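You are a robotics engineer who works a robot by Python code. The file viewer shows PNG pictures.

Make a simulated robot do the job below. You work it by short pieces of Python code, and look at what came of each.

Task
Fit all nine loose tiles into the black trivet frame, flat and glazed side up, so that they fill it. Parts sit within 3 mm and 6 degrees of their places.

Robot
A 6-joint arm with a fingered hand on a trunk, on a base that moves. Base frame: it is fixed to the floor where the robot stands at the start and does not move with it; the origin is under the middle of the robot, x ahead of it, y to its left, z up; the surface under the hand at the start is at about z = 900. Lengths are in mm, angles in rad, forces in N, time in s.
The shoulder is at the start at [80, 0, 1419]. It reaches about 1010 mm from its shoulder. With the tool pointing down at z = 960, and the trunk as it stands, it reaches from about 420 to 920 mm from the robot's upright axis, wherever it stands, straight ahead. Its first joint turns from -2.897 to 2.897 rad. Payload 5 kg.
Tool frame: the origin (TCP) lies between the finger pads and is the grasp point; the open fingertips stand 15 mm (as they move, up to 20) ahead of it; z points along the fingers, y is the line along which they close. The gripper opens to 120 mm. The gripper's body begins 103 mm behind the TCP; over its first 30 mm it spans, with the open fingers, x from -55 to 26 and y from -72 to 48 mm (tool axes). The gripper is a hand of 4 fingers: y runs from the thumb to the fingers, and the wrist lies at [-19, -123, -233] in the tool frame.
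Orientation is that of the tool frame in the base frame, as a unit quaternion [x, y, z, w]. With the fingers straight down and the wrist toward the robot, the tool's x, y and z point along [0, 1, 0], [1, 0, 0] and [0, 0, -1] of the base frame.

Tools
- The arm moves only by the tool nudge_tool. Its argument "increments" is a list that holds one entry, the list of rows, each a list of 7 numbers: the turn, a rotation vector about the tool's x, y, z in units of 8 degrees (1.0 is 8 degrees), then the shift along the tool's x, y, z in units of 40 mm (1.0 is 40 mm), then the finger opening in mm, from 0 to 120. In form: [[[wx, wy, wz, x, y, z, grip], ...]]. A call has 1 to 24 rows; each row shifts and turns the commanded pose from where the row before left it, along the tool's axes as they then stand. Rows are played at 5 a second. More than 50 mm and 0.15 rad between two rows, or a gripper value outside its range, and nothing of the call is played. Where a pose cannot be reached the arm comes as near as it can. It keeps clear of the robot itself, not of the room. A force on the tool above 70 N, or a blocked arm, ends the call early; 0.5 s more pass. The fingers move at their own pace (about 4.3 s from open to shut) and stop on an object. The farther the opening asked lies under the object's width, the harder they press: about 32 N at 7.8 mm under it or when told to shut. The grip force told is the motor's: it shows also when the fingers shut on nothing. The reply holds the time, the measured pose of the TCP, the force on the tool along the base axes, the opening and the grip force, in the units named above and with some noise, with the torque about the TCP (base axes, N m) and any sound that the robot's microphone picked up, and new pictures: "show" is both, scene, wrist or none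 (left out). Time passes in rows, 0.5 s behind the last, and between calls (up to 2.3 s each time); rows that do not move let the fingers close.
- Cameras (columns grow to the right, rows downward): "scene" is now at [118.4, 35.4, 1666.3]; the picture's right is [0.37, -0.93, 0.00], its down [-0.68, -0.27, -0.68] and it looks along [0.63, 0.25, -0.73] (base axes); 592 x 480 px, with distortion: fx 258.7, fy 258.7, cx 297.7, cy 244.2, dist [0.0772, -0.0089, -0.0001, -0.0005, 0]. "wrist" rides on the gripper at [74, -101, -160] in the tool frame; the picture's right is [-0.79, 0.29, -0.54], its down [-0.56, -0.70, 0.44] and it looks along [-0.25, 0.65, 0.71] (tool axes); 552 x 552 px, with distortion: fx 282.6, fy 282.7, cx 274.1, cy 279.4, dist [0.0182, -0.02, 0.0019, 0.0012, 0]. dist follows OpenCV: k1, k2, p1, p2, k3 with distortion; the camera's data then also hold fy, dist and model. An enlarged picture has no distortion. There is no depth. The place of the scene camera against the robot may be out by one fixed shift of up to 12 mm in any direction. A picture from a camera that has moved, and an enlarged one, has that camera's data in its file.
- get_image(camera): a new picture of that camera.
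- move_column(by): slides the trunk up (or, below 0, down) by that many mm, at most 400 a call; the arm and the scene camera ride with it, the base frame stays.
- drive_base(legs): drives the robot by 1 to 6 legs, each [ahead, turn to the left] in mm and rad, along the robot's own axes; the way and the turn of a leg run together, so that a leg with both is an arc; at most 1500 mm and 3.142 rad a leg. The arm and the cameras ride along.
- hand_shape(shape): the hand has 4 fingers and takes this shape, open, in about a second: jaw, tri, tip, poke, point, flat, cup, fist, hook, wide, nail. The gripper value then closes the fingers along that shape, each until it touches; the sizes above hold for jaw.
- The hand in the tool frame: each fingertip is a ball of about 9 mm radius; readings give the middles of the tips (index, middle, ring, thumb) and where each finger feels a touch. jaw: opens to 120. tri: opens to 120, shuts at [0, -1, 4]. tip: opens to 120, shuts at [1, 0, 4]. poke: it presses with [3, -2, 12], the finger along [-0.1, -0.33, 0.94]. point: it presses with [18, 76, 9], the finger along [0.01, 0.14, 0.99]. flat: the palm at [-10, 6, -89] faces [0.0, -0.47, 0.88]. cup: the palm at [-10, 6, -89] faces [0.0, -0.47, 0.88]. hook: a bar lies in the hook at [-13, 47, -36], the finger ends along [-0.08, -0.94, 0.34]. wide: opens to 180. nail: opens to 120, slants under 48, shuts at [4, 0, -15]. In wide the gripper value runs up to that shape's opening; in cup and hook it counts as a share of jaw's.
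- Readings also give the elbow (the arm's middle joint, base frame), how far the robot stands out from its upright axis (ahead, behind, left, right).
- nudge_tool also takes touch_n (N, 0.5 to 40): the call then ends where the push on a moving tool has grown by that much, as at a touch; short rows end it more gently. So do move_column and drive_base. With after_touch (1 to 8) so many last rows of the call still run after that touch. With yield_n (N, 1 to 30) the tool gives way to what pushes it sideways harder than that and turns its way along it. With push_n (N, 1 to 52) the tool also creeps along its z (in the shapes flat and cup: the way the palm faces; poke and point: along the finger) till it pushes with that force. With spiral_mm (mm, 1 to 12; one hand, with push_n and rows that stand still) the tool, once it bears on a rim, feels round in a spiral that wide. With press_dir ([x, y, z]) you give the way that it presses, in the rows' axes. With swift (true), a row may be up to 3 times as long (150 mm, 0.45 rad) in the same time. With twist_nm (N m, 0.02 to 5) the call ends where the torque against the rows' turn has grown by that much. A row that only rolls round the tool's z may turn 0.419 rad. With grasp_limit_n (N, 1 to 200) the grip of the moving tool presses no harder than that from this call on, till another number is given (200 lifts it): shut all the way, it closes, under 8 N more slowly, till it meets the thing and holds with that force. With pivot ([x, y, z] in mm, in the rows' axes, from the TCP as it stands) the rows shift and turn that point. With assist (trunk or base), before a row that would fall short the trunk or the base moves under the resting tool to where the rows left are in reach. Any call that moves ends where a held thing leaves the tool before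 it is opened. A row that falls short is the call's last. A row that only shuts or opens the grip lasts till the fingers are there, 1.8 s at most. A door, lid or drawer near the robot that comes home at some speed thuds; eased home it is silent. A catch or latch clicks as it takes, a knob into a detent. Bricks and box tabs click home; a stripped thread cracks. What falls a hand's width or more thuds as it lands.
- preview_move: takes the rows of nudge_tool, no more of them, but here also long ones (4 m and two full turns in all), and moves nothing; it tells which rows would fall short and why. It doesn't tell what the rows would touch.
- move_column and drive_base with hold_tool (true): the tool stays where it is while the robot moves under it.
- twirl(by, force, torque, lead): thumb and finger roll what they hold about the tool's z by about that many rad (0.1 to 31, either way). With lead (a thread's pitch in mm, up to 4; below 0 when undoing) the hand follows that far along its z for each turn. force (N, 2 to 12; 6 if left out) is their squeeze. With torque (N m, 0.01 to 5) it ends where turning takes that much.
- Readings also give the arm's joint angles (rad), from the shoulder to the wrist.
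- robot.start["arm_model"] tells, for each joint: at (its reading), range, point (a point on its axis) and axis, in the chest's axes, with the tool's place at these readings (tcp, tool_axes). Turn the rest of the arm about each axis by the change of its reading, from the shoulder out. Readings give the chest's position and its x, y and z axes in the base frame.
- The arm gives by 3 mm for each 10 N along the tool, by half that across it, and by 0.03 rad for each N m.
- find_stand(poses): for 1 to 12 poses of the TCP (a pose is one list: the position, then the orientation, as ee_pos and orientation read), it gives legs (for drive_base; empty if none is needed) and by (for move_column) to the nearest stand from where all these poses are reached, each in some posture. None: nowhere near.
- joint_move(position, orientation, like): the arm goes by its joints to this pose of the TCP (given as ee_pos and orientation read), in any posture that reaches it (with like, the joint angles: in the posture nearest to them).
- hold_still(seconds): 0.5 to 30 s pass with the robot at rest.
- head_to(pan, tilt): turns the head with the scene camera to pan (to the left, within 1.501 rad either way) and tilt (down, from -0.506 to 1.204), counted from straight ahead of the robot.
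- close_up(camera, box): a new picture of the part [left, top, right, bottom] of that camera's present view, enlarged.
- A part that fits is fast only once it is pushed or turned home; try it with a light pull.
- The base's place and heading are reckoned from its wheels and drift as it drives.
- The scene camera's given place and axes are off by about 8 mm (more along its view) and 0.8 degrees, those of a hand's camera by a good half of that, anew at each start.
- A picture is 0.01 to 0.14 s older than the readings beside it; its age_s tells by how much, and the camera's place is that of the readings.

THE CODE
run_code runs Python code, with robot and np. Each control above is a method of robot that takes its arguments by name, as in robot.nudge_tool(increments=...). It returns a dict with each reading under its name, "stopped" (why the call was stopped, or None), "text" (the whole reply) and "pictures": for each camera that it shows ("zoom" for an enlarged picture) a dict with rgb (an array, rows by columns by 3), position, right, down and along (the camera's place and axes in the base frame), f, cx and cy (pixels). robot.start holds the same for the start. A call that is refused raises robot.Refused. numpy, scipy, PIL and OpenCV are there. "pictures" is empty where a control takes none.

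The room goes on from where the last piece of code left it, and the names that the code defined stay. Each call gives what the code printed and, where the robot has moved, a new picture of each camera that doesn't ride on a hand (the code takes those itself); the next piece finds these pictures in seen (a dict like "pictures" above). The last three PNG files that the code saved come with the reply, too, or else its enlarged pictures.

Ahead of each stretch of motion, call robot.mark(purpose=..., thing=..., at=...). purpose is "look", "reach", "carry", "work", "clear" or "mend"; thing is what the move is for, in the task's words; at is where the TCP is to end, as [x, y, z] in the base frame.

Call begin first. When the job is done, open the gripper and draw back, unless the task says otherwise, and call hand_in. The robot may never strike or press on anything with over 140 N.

Request:
begin()

```text
The code runs in /workdir/runs/start0.
t: 0.0
ee_pos: [713.6, 7.3, 1205.0]
orientation: [0.707, 0.707, 0.0, 0.001]
wrist_force: [-0.3, 0.0, -0.6]
torque: [0.02, 0.0, -0.02]
grip_width: 119.6
gripper_force: 0.0
shape: jaw
fingertips: [[8.1, 67.4, 3.9], [-13.8, 68.6, 4.6], [-36.7, 69.2, 0.3], [-0.4, -68.6, 1.7]]
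joint angles: [0.024, 0.785, 0.0, 1.857, 0.016, -1.997, -0.012]
elbow: [394.9, -7.0, 1158.5]
trunk travel left (down, up): [-698.0, 142.0]
robot x, y, heading: [-1.0, 2.1, 0.005]
stands out: [807.0, 296.0, 338.0, 338.0]
chest position: [-0.1, -0.4, 1419.3]
chest axes: [[1.0, 0.0, -0.0001], [0.0, 1.0, 0.0], [0.0001, 0.0, 1.0]]
head pan, tilt: [0.382, 0.82]
at 0 s; pictures: scene
```

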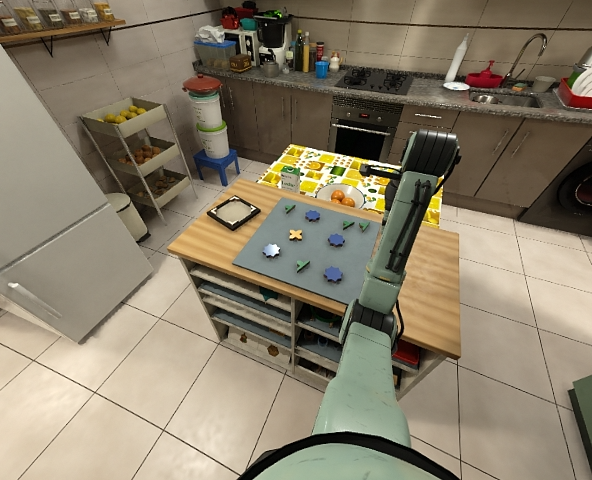

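```python
from PIL import Image
import json
print({k:v for k,v in robot.start.items() if k not in ('pictures',)})
def save(p,name): Image.fromarray(np.asarray(p['rgb']).astype('uint8')).save(name)
def meta(p): return {k:v for k,v in p.items() if k!='rgb'}
r=robot.close_up(camera='scene',box=[195,160,395,320]); z0=r['pictures']['zoom']; save(z0,'z0.png'); print(meta(z0), z0['rgb'].shape)
r=robot.get_image(camera='wrist'); w0=r['pictures']['wrist']; save(w0,'w0.png'); print(meta(w0))
r=robot.close_up(camera='scene',box=[195,180,275,245]); z1=r['pictures']['zoom']; save(z1,'z1.png'); print(meta(z1))
```

```text
{'stopped': None, 'text': 't: 0.0\nee_pos: [713.6, 7.3, 1205.0]\norientation: [0.707, 0.707, 0.0, 0.001]\nwrist_force: [-0.3, 0.0, -0.6]\ntorque: [0.02, 0.0, -0.02]\ngrip_width: 119.6\ngripper_force: 0.0\nshape: jaw\nfingertips: [[8.1, 67.4, 3.9], [-13.8, 68.6, 4.6], [-36.7, 69.2, 0.3], [-0.4, -68.6, 1.7]]\njoint angles: [0.024, 0.785, 0.0, 1.857, 0.016, -1.997, -0.012]\nelbow: [394.9, -7.0, 1158.5]\ntrunk travel left (down, up): [-698.0, 142.0]\nrobot x, y, heading: [-1.0, 2.1, 0.005]\nstands out: [807.0, 296.0, 338.0, 338.0]\nchest position: [-0.1, -0.4, 1419.3]\nchest axes: [[1.0, 0.0, -0.0001], [0.0, 1.0, 0.0], [0.0001, 0.0, 1.0]]\nhead pan, tilt: [0.382, 0.82]', 't': 0.0, 'ee_pos': [713.6, 7.3, 1205.0], 'orientation': [0.707, 0.707, 0.0, 0.001], 'wrist_force': [-0.3, 0.0, -0.6], 'torque': [0.02, 0.0, -0.02], 'grip_width': 119.6, 'gripper_force': 0.0, 'shape': 'jaw', 'fingertips': [[8.1, 67.4, 3.9], [-13.8, 68.6, 4.6], [-36.7, 69.2, 0.3], [-0.4, -68.6, 1.7]], 'joint angles': [0.024, 0.785, 0.0, 1.857, 0.016, -1.997, -0.012], 'elbow': [394.9, -7.0, 1158.5], 'trunk travel left (down, up)': [-698.0, 142.0], 'robot x, y, heading': [-1.0, 2.1, 0.005], 'stands out': [807.0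, 296.0, 338.0, 338.0], 'chest position': [-0.1, -0.4, 1419.3], 'chest axes': [[1.0, 0.0, -0.0001], [0.0, 1.0, 0.0], [0.0001, 0.0, 1.0]], 'head pan, tilt': [0.382, 0.82], 'arm_model': {'at': [0.02426, 0.78592, 0.0, 1.85668, 0.01623, -1.99683, -0.01222], 'range': [[-2.86234, 2.86234], [-1.15192, 2.16421], [0.0, 0.0], [0.03491, 2.56563], [-2.86234, 2.86234], [-2.00713, 2.00713], [-3.00197, 3.00197]], 'point': [[79.8, 0.0, 105.1], [79.8, 0.0, 0.1], [166.2, -2.1, -86.2], [395.2, -7.6, -260.2], [481.2, -9.7, -183.2], [591.7, -12.4, 19.7], [633.8, -12.4, -36.2]], 'axis': [[0.0001, 0.0, -1.0], [-0.0242, -0.9997, 0.0], [0.0, 0.0, 0.0], [-0.0242, -0.9997, 0.0], [0.4783, -0.0116, 0.8781], [-0.01, -0.9999, -0.0077], [0.602, 0.0002, -0.7985]], 'slides': [False, False, False, False, False, False, False], 'tcp': [714.7, 7.1, -213.2], 'tool_axes': [[0.0002, 1.0, 0.0004], [1.0, -0.0002, 0.0003], [0.0003, 0.0004, -1.0]]}}
{'position': array([ 118.4,   35.4, 1666.3]), 'right': array([ 0.3727, -0.928 ,  0.    ]), 'down': array([-0.6784, -0.2724, -0.6823]), 'along': array([ 0.6331,  0.2543, -0.7311]), 'f': 773.9, 'cx': 303.5, 'cy': 253.5, 'age_s': 0.089} (483, 592, 3)
{'position': array([ 614.6,   81. , 1364. ]), 'right': array([ 0.2873, -0.7897,  0.542 ]), 'down': array([-0.7003, -0.5593, -0.4436]), 'along': array([ 0.6534, -0.2521, -0.7138]), 'f': 282.6, 'cx': 274.1, 'cy': 279.4, 'fy': 282.7, 'dist': array([ 0.0182, -0.02  ,  0.0019,  0.0012,  0.    ]), 'model': 'radial', 'age_s': 0.088}
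{'position': array([ 118.4,   35.4, 1666.3]), 'right': array([ 0.3727, -0.928 ,  0.    ]), 'down': array([-0.6784, -0.2724, -0.6823]), 'along': array([ 0.6331,  0.2543, -0.7311]), 'f': 1931.4, 'cx': 759.1, 'cy': 476.7, 'age_s': 0.089}
at 0 s; pictures: z0.png, w0.png, z1.png
```

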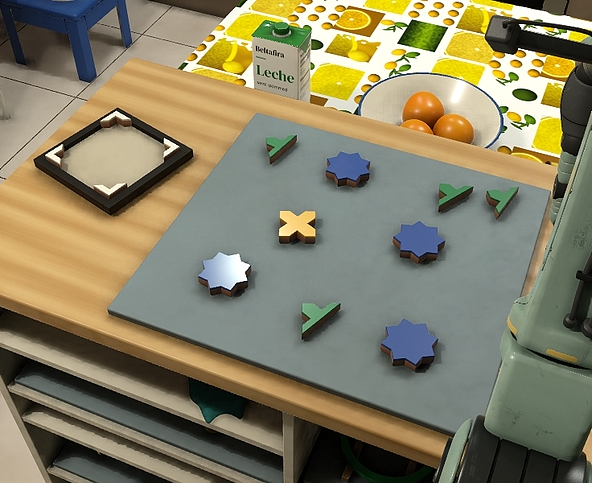

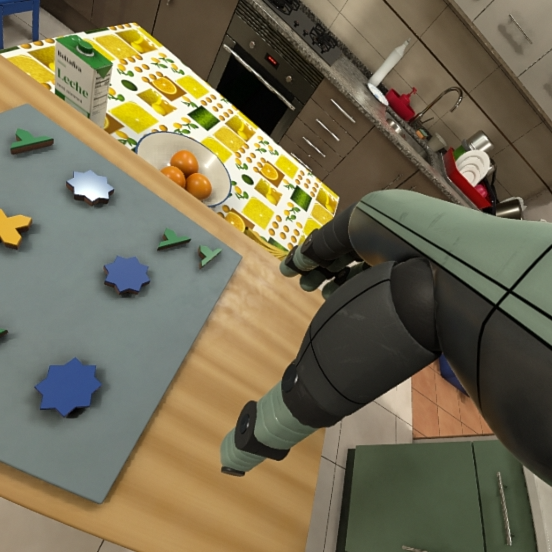

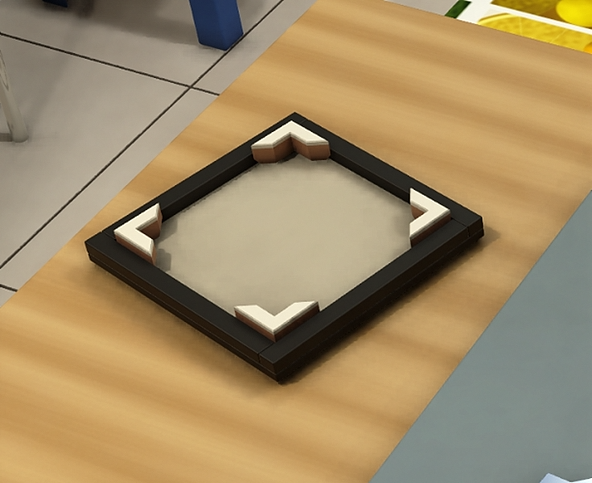

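```python
import cv2
def ray(p,uv):
    uv=np.atleast_2d(np.array(uv,float))
    if 'dist' in p:
        K=np.array([[p['f'],0,p['cx']],[0,p.get('fy',p['f']),p['cy']],[0,0,1]])
        n=cv2.undistortPoints(uv.reshape(-1,1,2),K,np.array(p['dist'],float)).reshape(-1,2)
    else:
        n=(uv-[p['cx'],p['cy']])/p['f']
    return n[:,:1]*np.array(p['right'])+n[:,1:]*np.array(p['down'])+np.array(p['along'])
def hit(p,uv,z):
    d=ray(p,uv); o=np.array(p['position'],float)
    return o+d*((z-o[2])/d[:,2:3])
def proj(p,X):
    X=np.atleast_2d(np.array(X,float))-np.array(p['position'])
    c=np.stack([X@np.array(p['right']),X@np.array(p['down']),X@np.array(p['along'])],1)
    x=c[:,0]/c[:,2];y=c[:,1]/c[:,2]
    if 'dist' in p:
        k1,k2,p1,p2,k3=p['dist']; r2=x*x+y*y; R=1+k1*r2+k2*r2**2+k3*r2**3
        x,y=x*R+2*p1*x*y+p2*(r2+2*x*x), y*R+p1*(r2+2*y*y)+2*p2*x*y
    return np.stack([p['f']*x+p['cx'],p.get('fy',p['f'])*y+p['cy']],1)
def zoom(cam,c,h):
    r=robot.close_up(camera=cam,box=[c[0]-h*1.233,c[1]-h,c[0]+h*1.233,c[1]+h] if cam=='scene' else [c[0]-h,c[1]-h,c[0]+h,c[1]+h]); return r['pictures']['zoom']
def ortho(p,cx,cy,z,half,s=4):
    # top view: up = +x, left = +y
    n=int(2*half*s); g=(np.arange(n)+0.5)/s-half
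    X=cx-g[:,None]+0*g[None,:]; Y=cy-g[None,:]+0*g[:,None]
    uv=proj(p,np.stack([X.ravel(),Y.ravel(),np.full(X.size,z)],1)).reshape(n,n,2).astype('float32')
    return cv2.remap(np.asarray(p['rgb']).astype('uint8'),uv[...,0],uv[...,1],cv2.INTER_CUBIC)
px={'h1':(281,147),'s1':(348,166),'h2':(455,195),'h3':(502,199),'c':(297,224),'s2':(418,240),'s3':(224,272),'h4':(319,317),'s4':(409,342),'F':(114,157)}
P0={k:hit(z0,v,912)[0] for k,v in px.items()}
for k,v in P0.items(): print(k,v.round(1))
sc=robot.get_image(camera='scene')['pictures']['scene']
Z={}
for k,v in P0.items():
    c=proj(sc,v)[0]
    Z[k]=zoom('scene',c,40 if k!='F' else 40)
za=zoom('scene',(300,228),40); zb=zoom('scene',(345,240),40); zc=zoom('scene',(305,262),40)
save(za,'a.png');save(zb,'b.png');save(zc,'c.png')
```

```text
h1 [965.5 412.7 912. ]
s1 [961.8 302.7 912. ]
h2 [959.1 138.9 912. ]
h3 [975.9  74.6 912. ]
c [820.  326.9 912. ]
s2 [852.6 163.1 912. ]
s3 [702.3 381.7 912. ]
h4 [678.9 239.9 912. ]
s4 [683.6 125.5 912. ]
F [849.8 637.3 912. ]
at 0 s; pictures: a.png, b.png, c.png
```

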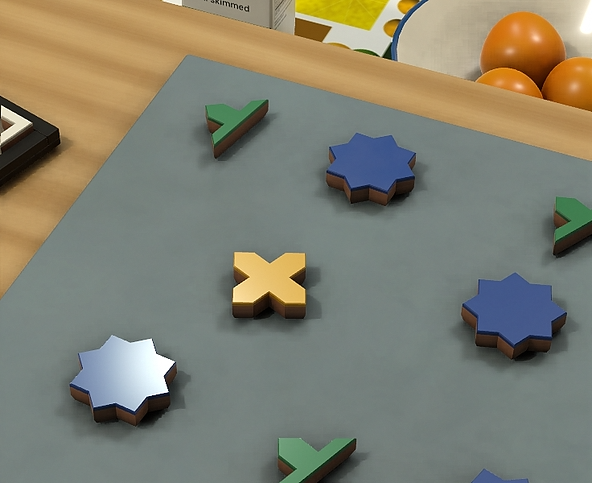

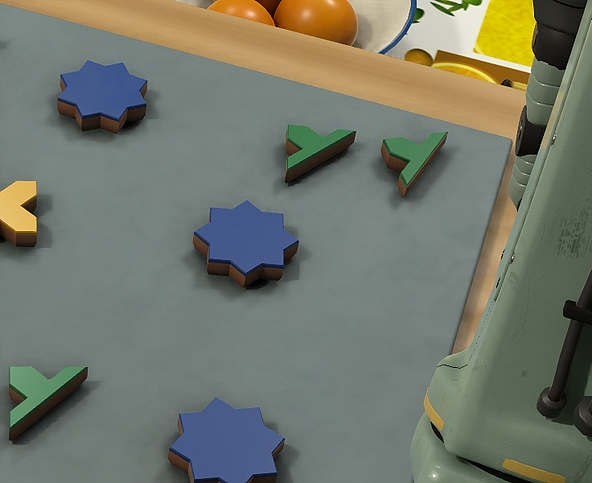

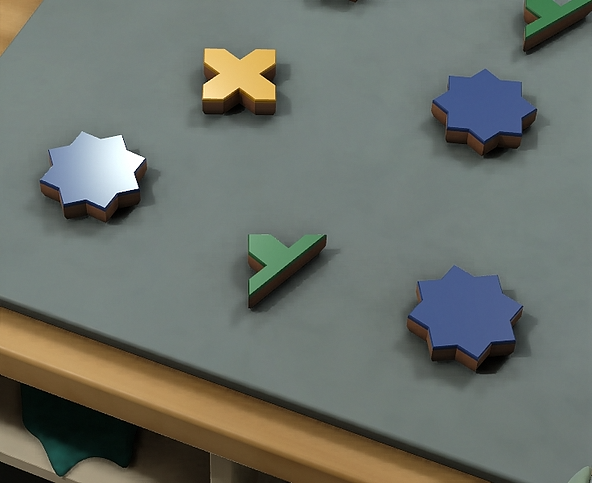

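```python
ims=[ortho(Z[k],P0[k][0],P0[k][1],915,50,3) for k in px if k!='F']
Image.fromarray(np.vstack([np.hstack(ims[i*3:i*3+3]) for i in range(3)])).save('a.png')
Image.fromarray(ortho(Z['F'],845,633,915,125,4)).save('b.png')
zw=zoom('wrist',(70,387),50); save(zw,'c.png')
```

```text
at 0 s; pictures: a.png, b.png, c.png
```

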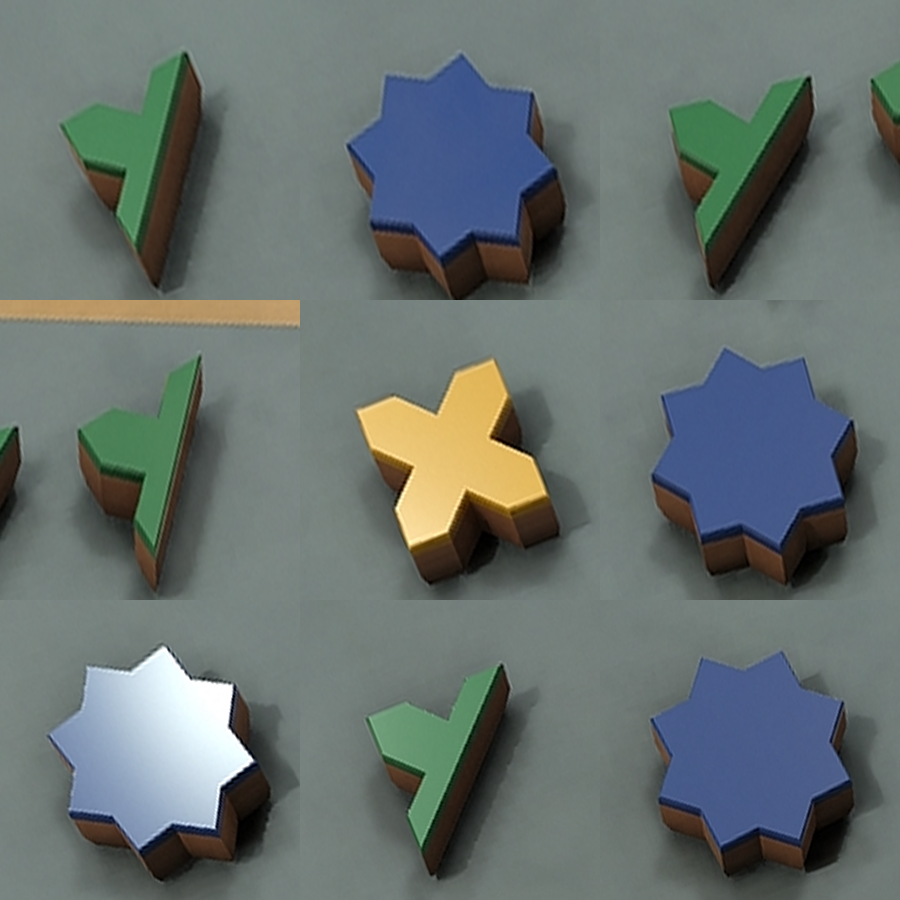

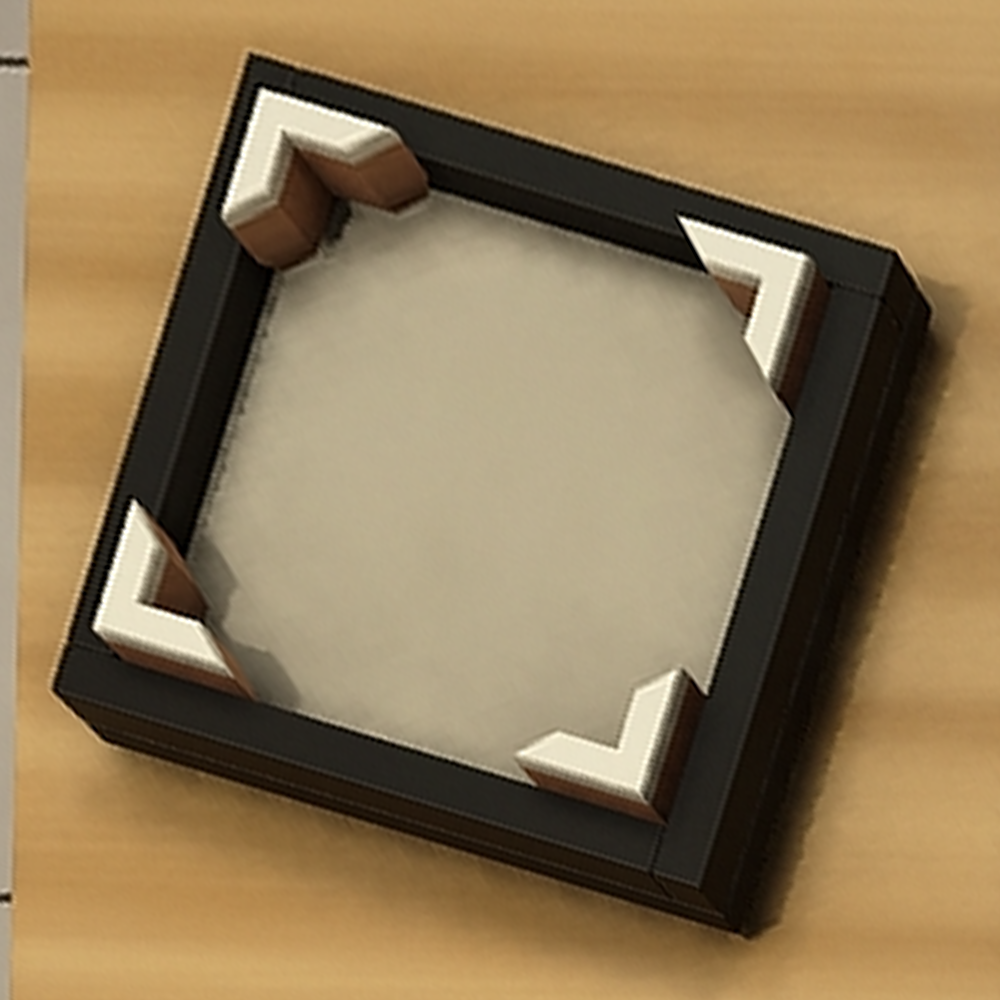

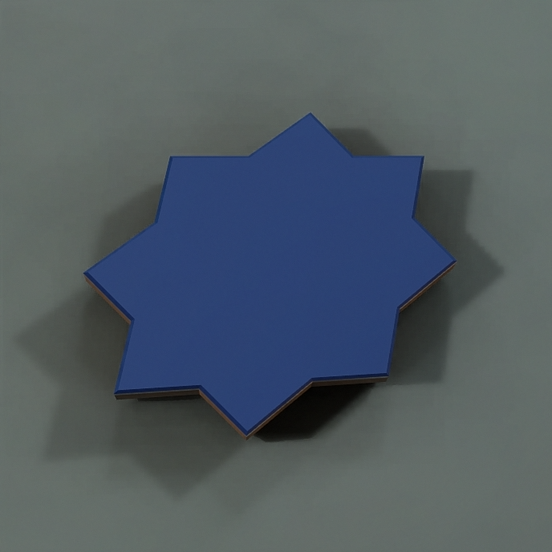

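```python
W0={}
for k in ['h1','s1','h2','h3','s2','s4','c']:
    c=proj(w0,P0[k])[0]; c=np.clip(c,46,552-46)
    W0[k]=zoom('wrist',c,46)
def crop(p,X,h,out=450):
    c=proj(p,X)[0]; M=np.array([[out/(2*h),0,out/2-c[0]*out/(2*h)],[0,out/(2*h),out/2-c[1]*out/(2*h)]])
    return cv2.warpAffine(np.asarray(p['rgb']).astype('uint8'),M,(out,out),flags=cv2.INTER_CUBIC)
Image.fromarray(np.vstack([np.hstack([crop(W0[k],P0[k],160,560) for k in ks]) for ks in (['h1','s1'],['h2','h3'])])).save('a.png')
Image.fromarray(np.vstack([np.hstack([crop(Z[k],P0[k],75,560) for k in ks]) for ks in (['h1','s1'],['h2','c'])])).save('b.png')
Image.fromarray(ortho(sc,700,250,900,700,0.7)).save('c.png')
```

```text
at 0 s; pictures: a.png, b.png, c.png
```

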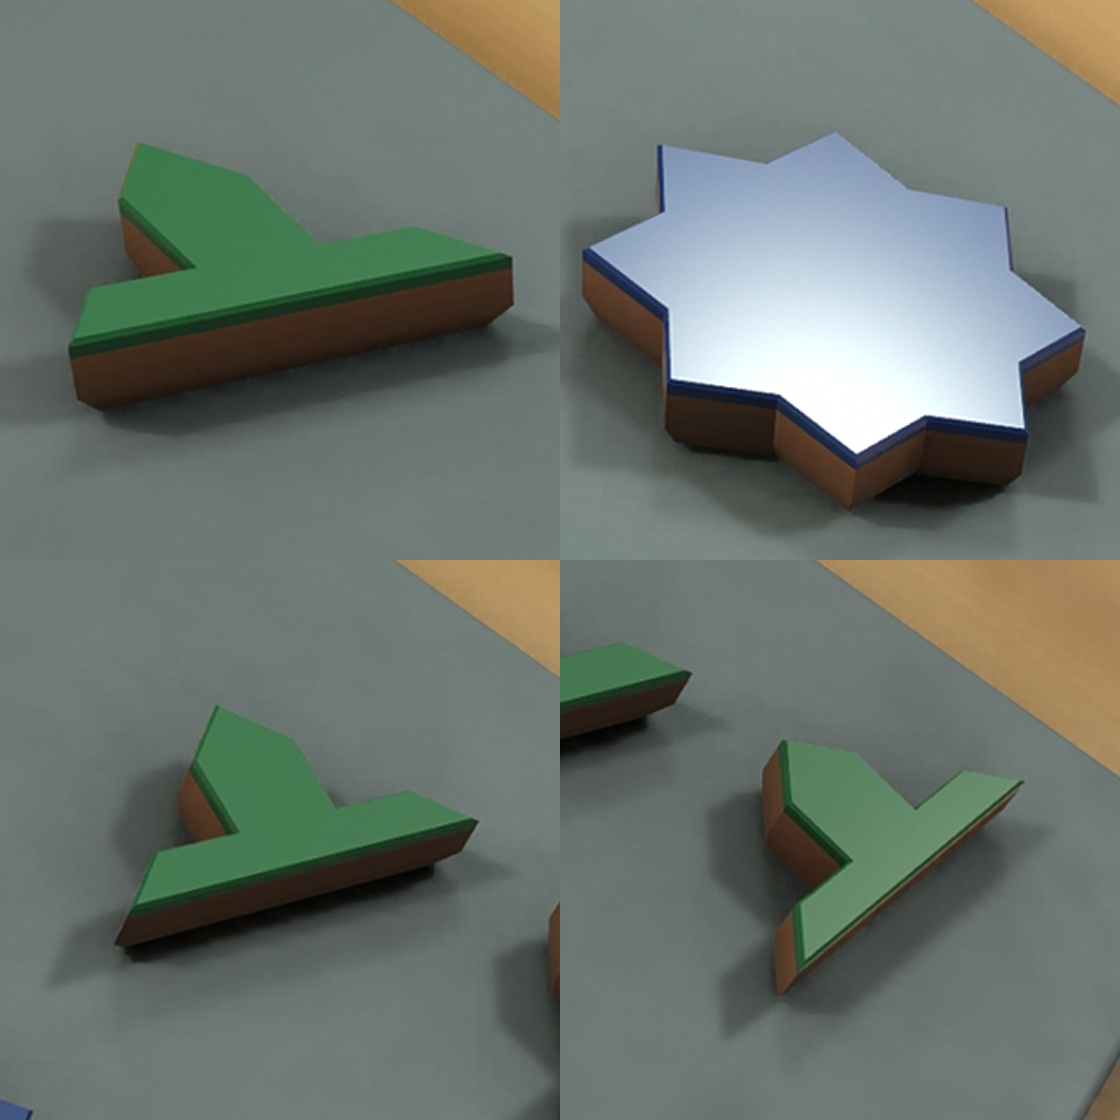

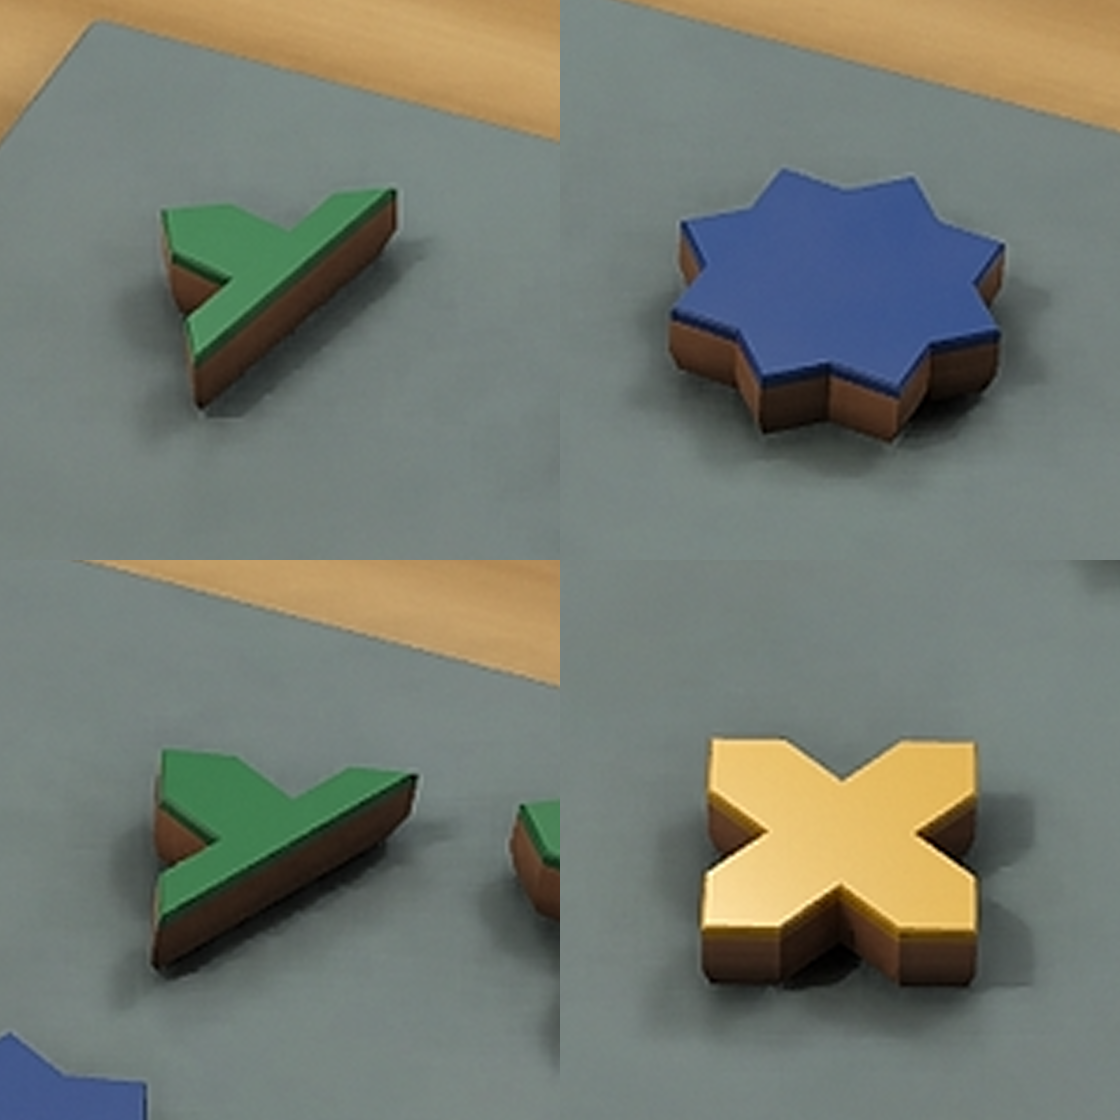

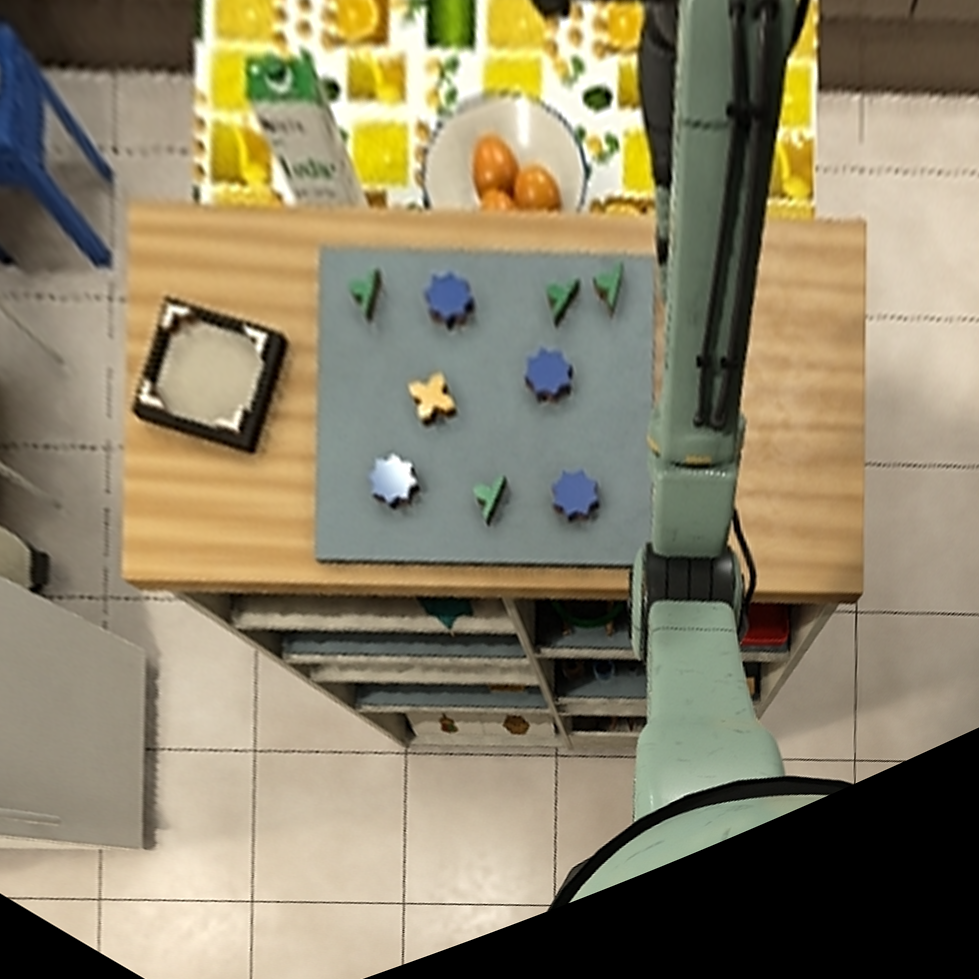

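```python
from scipy.spatial.transform import Rotation as Rot
from scipy.optimize import least_squares
AM=robot.start['arm_model']; Q0=np.array(AM['at']); RG=np.array(AM['range']); PT=np.array(AM['point']); AX=np.array(AM['axis'])
TC=np.array(AM['tcp']); TR=np.array(AM['tool_axes']).T
JJ=[0,1,3,4,5,6]
def rod(a,t):
    a=a/np.linalg.norm(a); K=np.array([[0,-a[2],a[1]],[a[2],0,-a[0]],[-a[1],a[0],0]]); return np.eye(3)+np.sin(t)*K+(1-np.cos(t))*K@K
def fk(q):
    R=np.eye(3); t=np.zeros(3); ps=[];axs=[]
    for j in JJ:
        p=R@PT[j]+t; a=R@AX[j]; ps.append(p); axs.append(a)
        Rj=rod(a,q[j]-Q0[j]); R=Rj@R; t=Rj@(t-p)+p
    return R@TC+t,R@TR,np.array(ps),np.array(axs)
def ik(p,R,q):
    q=np.array(q,float)
    for it in range(40):
        pp,RR,ps,axs=fk(q); e=np.r_[(p-pp)/300,Rot.from_matrix(R@RR.T).as_rotvec()]
        if np.linalg.norm(e)<1e-4: return q,True
        J=np.vstack([np.cross(axs,pp-ps).T/300,axs.T])
        d=np.linalg.solve(J.T@J+1e-4*np.eye(6),J.T@e); d*=min(1,0.3/np.abs(d).max()); q[JJ]+=d
    return q,False
def Rz(d): return Rot.from_euler('z',d,degrees=True).as_matrix()
RD=np.array([[0,1,0],[1,0,0],[0,0,-1.]]).T
def Ryaw(d): return Rz(d)@RD
def margin(q): return min(np.min(q[JJ]-RG[JJ,0]),np.min(RG[JJ,1]-q[JJ]))
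for cz in (1419,1490,1555):
  for rr in (450,550,650,750,850):
    out=[]
    for z in (915,990):
      p=np.array([rr,0,z-cz]); q,ok=ik(p,Ryaw(0),Q0)
      lim=[]
      for sg in (-1,1):
        qq=q.copy(); last=None
        for y in range(0,200,5):
            qq,ok=ik(p,Ryaw(sg*y),qq)
            if not ok or margin(qq)<0.03: break
            last=sg*y
        lim.append(last)
      out.append((z,lim))
      if z==915: out.append((q.round(2).tolist(), (fk(q)[2][2]+[0,0,cz]).round().tolist()))
    print(cz,rr,out)
```

```text
1419 450 [(915, [-65, 70]), ([0.08, -0.26, 0.0, 2.34, 0.05, -1.44, -0.07], [13.0, 5.0, 1016.0]), (990, [-50, 45])]
1419 550 [(915, [-75, 80]), ([0.06, -0.01, 0.0, 2.11, 0.03, -1.45, -0.05], [114.0, -2.0, 1012.0]), (990, [-55, 60])]
1419 650 [(915, [-90, 105]), ([0.04, 0.22, 0.0, 1.82, 0.03, -1.39, -0.04], [206.0, -5.0, 1030.0]), (990, [-70, 80])]
1419 750 [(915, [-105, 85]), ([0.04, 0.46, 0.0, 1.45, 0.02, -1.27, -0.03], [294.0, -8.0, 1071.0]), (990, [-120, 100])]
1419 850 [(915, [-60, 40]), ([0.03, 0.75, 0.0, 0.94, 0.02, -1.04, -0.03], [385.0, -9.0, 1147.0]), (990, [-70, 55])]
1490 450 [(915, [-85, 85]), ([0.08, -0.31, 0.0, 2.17, 0.05, -1.21, -0.08], [-9.0, 7.0, 1091.0]), (990, [-65, 65])]
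1490 550 [(915, [-95, 100]), ([0.06, -0.06, 0.0, 1.95, 0.04, -1.24, -0.06], [92.0, -1.0, 1081.0]), (990, [-75, 80])]
1490 650 [(915, [-145, 125]), ([0.04, 0.18, 0.0, 1.66, 0.03, -1.19, -0.05], [189.0, -5.0, 1096.0]), (990, [-90, 105])]
1490 750 [(915, [-90, 70]), ([0.04, 0.43, 0.0, 1.28, 0.02, -1.07, -0.04], [285.0, -7.0, 1137.0]), (990, [-105, 90])]
1490 850 [(915, [-40, 20]), ([0.03, 0.79, 0.0, 0.66, 0.03, -0.8, -0.04], [395.0, -9.0, 1230.0]), (990, [-60, 40])]
1555 450 [(915, [-100, 105]), ([0.08, -0.33, 0.0, 1.98, 0.06, -1.01, -0.09], [-14.0, 7.0, 1157.0]), (990, [-80, 85])]
1555 550 [(915, [-120, 140]), ([0.06, -0.08, 0.0, 1.77, 0.04, -1.04, -0.06], [86.0, -0.0, 1146.0]), (990, [-90, 95])]
1555 650 [(915, [-120, 100]), ([0.04, 0.17, 0.0, 1.48, 0.03, -1.0, -0.05], [186.0, -5.0, 1160.0]), (990, [-120, 130])]
1555 750 [(915, [-75, 55]), ([0.04, 0.44, 0.0, 1.07, 0.03, -0.87, -0.05], [290.0, -7.0, 1204.0]), (990, [-95, 75])]
1555 850 [(915, [None, None]), ([0.03, 0.87, 0.0, 0.32, 0.03, -0.54, -0.05], [415.0, -10.0, 1321.0]), (990, [-45, 25])]
at 0 s; pictures: none, as the robot has not moved
```

```python
def quat(R): return Rot.from_matrix(R).as_quat().tolist()
def pose(p,y): return [float(v) for v in p]+quat(Ryaw(y))
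tests=[[pose([976,75,915],-15),pose([845,633,920],-17)],
       [pose([976,75,915],-15),pose([890,620,920],73),pose([800,648,920],-107),pose([680,240,915],-22)],
       [pose([860,680,920],163)],
       [pose([1100,0,960],0)],[pose([1150,0,960],0)],[pose([1200,0,960],0)],[pose([1250,0,960],0)],[pose([1300,0,960],0)]]
for t in tests:
    try: print(robot.find_stand(poses=t)['text'])
    except robot.Refused as e: print('ref',e)
```

```text
legs: [[0.0, 0.785], [318.2, 0.0], [0.0, -0.785]]
by: -200.0
legs: None
by: None
legs: [[0.0, 0.937], [1395.1, 0.0], [0.0, -0.937]]
by: 100.0
legs: [[225.0, 0.0]]
by: -200.0
legs: [[0.0, -0.675], [960.5, 0.0], [0.0, 1.199]]
by: -100.0
legs: [[0.0, -0.675], [960.5, 0.0], [0.0, 1.199]]
by: -200.0
legs: [[0.0, -0.628], [1020.1, 0.0], [0.0, 1.152]]
by: -100.0
legs: [[0.0, -0.588], [1081.7, 0.0], [0.0, 1.112]]
by: -100.0
at 0 s; pictures: scene
```

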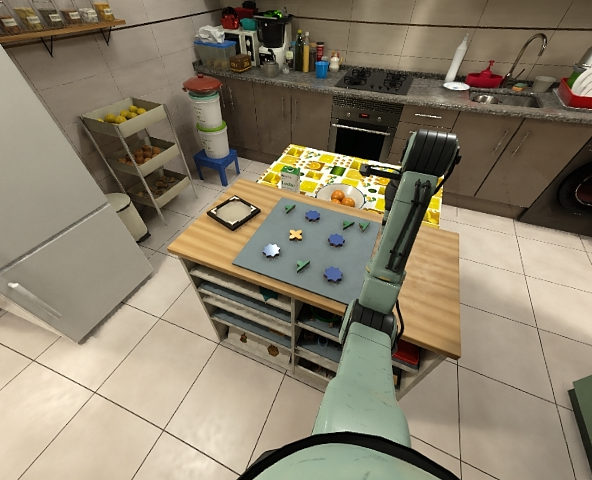

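```python
robot.mark(purpose='reach',thing='half-cross tile',at=[965,415,915])
r=robot.hand_shape(shape='tip'); print(r['text'])
w1=robot.get_image(camera='wrist')['pictures']['wrist']; save(w1,'a.png')
```

```text
t: 0.9
ee_pos: [713.5, 7.3, 1205.2]
orientation: [0.707, 0.707, 0.0, 0.001]
wrist_force: [0.2, 0.6, 0.4]
torque: [0.0, 0.0, -0.01]
grip_width: 116.1
gripper_force: 0.0
shape: tip
fingertips: [[0.0, 64.1, 5.1], [-11.8, -4.6, -49.6], [-32.7, -7.4, -63.1], [0.3, -70.6, 1.2]]
joint angles: [0.024, 0.785, 0.0, 1.857, 0.016, -1.997, -0.012]
elbow: [394.9, -7.0, 1158.5]
trunk travel left (down, up): [-698.0, 142.0]
robot x, y, heading: [-1.0, 2.1, 0.005]
stands out: [791.0, 296.0, 338.0, 338.0]
chest position: [-0.3, -0.4, 1419.3]
chest axes: [[1.0, 0.0, 0.0], [0.0, 1.0, 0.0], [0.0, 0.0, 1.0]]
head pan, tilt: [0.382, 0.82]
at 1 s; pictures: scene, a.png
```

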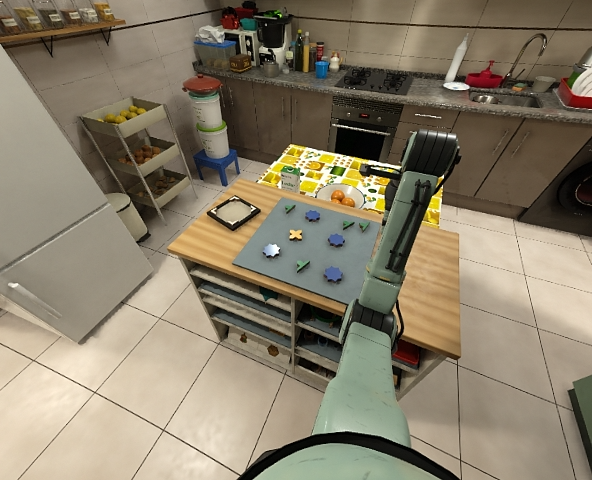

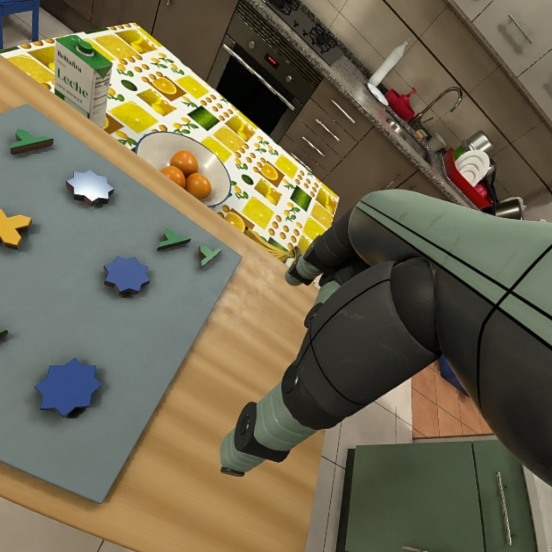

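```python
def Rt(yaw,phi=0,psi=0):
    # phi>0: the hand leans toward its +x side
    return Ryaw(yaw)@Rot.from_euler('y',-phi,degrees=True).as_matrix()@Rot.from_euler('x',psi,degrees=True).as_matrix()
print((Rt(0,20)@[0,0,-100]).round())
HY={'h1':-14,'h2':-30,'h3':-14,'h4':-23}
def solve(p,yaw,phi,ch):
    p=np.array(p,float)-ch; az=np.degrees(np.arctan2(p[1],p[0]-80))
    q=np.array([-np.radians(az),0.3,0,1.6,0,-1.3,0]); m=9
    for s in np.linspace(0,1,int(abs(yaw-az)/25)+2):
        q,ok=ik(p,Rt(az+(yaw-az)*s,phi*s),q)
        if not ok: return q,-1
    return q,min(margin(q),(q[3]-0.25)*0.5)
FC=np.array([845,633,0.]); FY=-17
for y0 in (300,380):
  for cz in (1419,1460,1500):
    ch=np.array([215,y0,cz]); print('y0',y0,'cz',cz)
    for yaw in (-107,163,73):
        p=FC+Rz(yaw)@[0,-51,0]
        print('  place',yaw,[(phi,round(min(solve(p+[0,0,z],yaw,phi,ch)[1] for z in (920,960)),2)) for phi in ((-20,-10,0) if yaw<0 else (20,30,35,40,45) if yaw>100 else (0,))])
    print('  pick',[(k,phi,round(solve(P0[k],HY[k],phi,ch)[1],2)) for k in HY for phi in (-15,0,35)])
za=zoom('wrist',(245,440),60); zb=zoom('wrist',(315,265),50); zc=zoom('scene',(385,195),40)
save(za,'a.png');save(zb,'b.png');save(zc,'c.png')
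```

```text
[ 0. 34. 94.]
y0 300 cz 1419
  place -107 [(-20, np.float64(-0.11)), (-10, np.float64(-0.14)), (0, np.float64(-0.12))]
  place 163 [(20, -1), (30, -1), (35, np.float64(0.02)), (40, np.float64(0.1)), (45, np.float64(0.13))]
  place 73 [(0, np.float64(0.45))]
  pick [('h1', -15, np.float64(0.61)), ('h1', 0, np.float64(0.57)), ('h1', 35, np.float64(0.34)), ('h2', -15, np.float64(0.59)), ('h2', 0, np.float64(0.57)), ('h2', 35, np.float64(0.39)), ('h3', -15, np.float64(0.45)), ('h3', 0, np.float64(0.49)), ('h3', 35, np.float64(0.45)), ('h4', -15, np.float64(0.27)), ('h4', 0, np.float64(0.27)), ('h4', 35, np.float64(0.32))]
y0 300 cz 1460
  place -107 [(-20, np.float64(-0.01)), (-10, np.float64(-0.02)), (0, -1)]
  place 163 [(20, -1), (30, -1), (35, -1), (40, -1), (45, -1)]
  place 73 [(0, np.float64(0.4))]
  pick [('h1', -15, np.float64(0.56)), ('h1', 0, np.float64(0.52)), ('h1', 35, np.float64(0.26)), ('h2', -15, np.float64(0.54)), ('h2', 0, np.float64(0.52)), ('h2', 35, np.float64(0.32)), ('h3', -15, np.float64(0.39)), ('h3', 0, np.float64(0.43)), ('h3', 35, np.float64(0.39)), ('h4', -15, np.float64(0.38)), ('h4', 0, np.float64(0.36)), ('h4', 35, np.float64(0.4))]
y0 300 cz 1500
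  place -107 [(-20, -1), (-10, -1), (0, -1)]
  place 163 [(20, -1), (30, -1), (35, -1), (40, -1), (45, -1)]
  place 73 [(0, np.float64(0.33))]
  pick [('h1', -15, np.float64(0.5)), ('h1', 0, np.float64(0.47)), ('h1', 35, np.float64(0.13)), ('h2', -15, np.float64(0.49)), ('h2', 0, np.float64(0.47)), ('h2', 35, np.float64(0.23)), ('h3', -15, np.float64(0.31)), ('h3', 0, np.float64(0.37)), ('h3', 35, np.float64(0.31)), ('h4', -15, np.float64(0.48)), ('h4', 0, np.float64(0.47)), ('h4', 35, np.float64(0.48))]
y0 380 cz 1419
  place -107 [(-20, np.float64(-0.19)), (-10, np.float64(-0.24)), (0, np.float64(-0.28))]
  place 163 [(20, np.float64(0.07)), (30, np.float64(0.07)), (35, np.float64(0.08)), (40, np.float64(0.1)), (45, np.float64(0.12))]
  place 73 [(0, np.float64(0.41))]
  pick [('h1', -15, np.float64(0.62)), ('h1', 0, np.float64(0.6)), ('h1', 35, np.float64(0.42)), ('h2', -15, np.float64(0.53)), ('h2', 0, np.float64(0.52)), ('h2', 35, np.float64(0.38)), ('h3', -15, np.float64(0.32)), ('h3', 0, np.float64(0.4)), ('h3', 35, np.float64(0.41)), ('h4', -15, np.float64(0.36)), ('h4', 0, np.float64(0.31)), ('h4', 35, np.float64(0.46))]
y0 380 cz 1460
  place -107 [(-20, np.float64(-0.1)), (-10, np.float64(-0.15)), (0, np.float64(-0.18))]
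  place 163 [(20, -1), (30, -1), (35, np.float64(0.08)), (40, np.float64(0.08)), (45, np.float64(0.01))]
  place 73 [(0, np.float64(0.46))]
  pick [('h1', -15, np.float64(0.57)), ('h1', 0, np.float64(0.55)), ('h1', 35, np.float64(0.36)), ('h2', -15, np.float64(0.47)), ('h2', 0, np.float64(0.47)), ('h2', 35, np.float64(0.31)), ('h3', -15, np.float64(0.24)), ('h3', 0, np.float64(0.33)), ('h3', 35, np.float64(0.34)), ('h4', -15, np.float64(0.45)), ('h4', 0, np.float64(0.41)), ('h4', 35, np.float64(0.56))]
y0 380 cz 1500
  place -107 [(-20, np.float64(-0.01)), (-10, np.float64(-0.05)), (0, np.float64(-0.07))]
  place 163 [(20, -1), (30, -1), (35, -1), (40, -1), (45, -1)]
  place 73 [(0, np.float64(0.4))]
  pick [('h1', -15, np.float64(0.51)), ('h1', 0, np.float64(0.5)), ('h1', 35, np.float64(0.27)), ('h2', -15, np.float64(0.41)), ('h2', 0, np.float64(0.41)), ('h2', 35, np.float64(0.21)), ('h3', -15, np.float64(0.11)), ('h3', 0, np.float64(0.25)), ('h3', 35, np.float64(0.25)), ('h4', -15, np.float64(0.56)), ('h4', 0, np.float64(0.51)), ('h4', 35, np.float64(0.66))]
at 1 s; pictures: a.png, b.png, c.png
```

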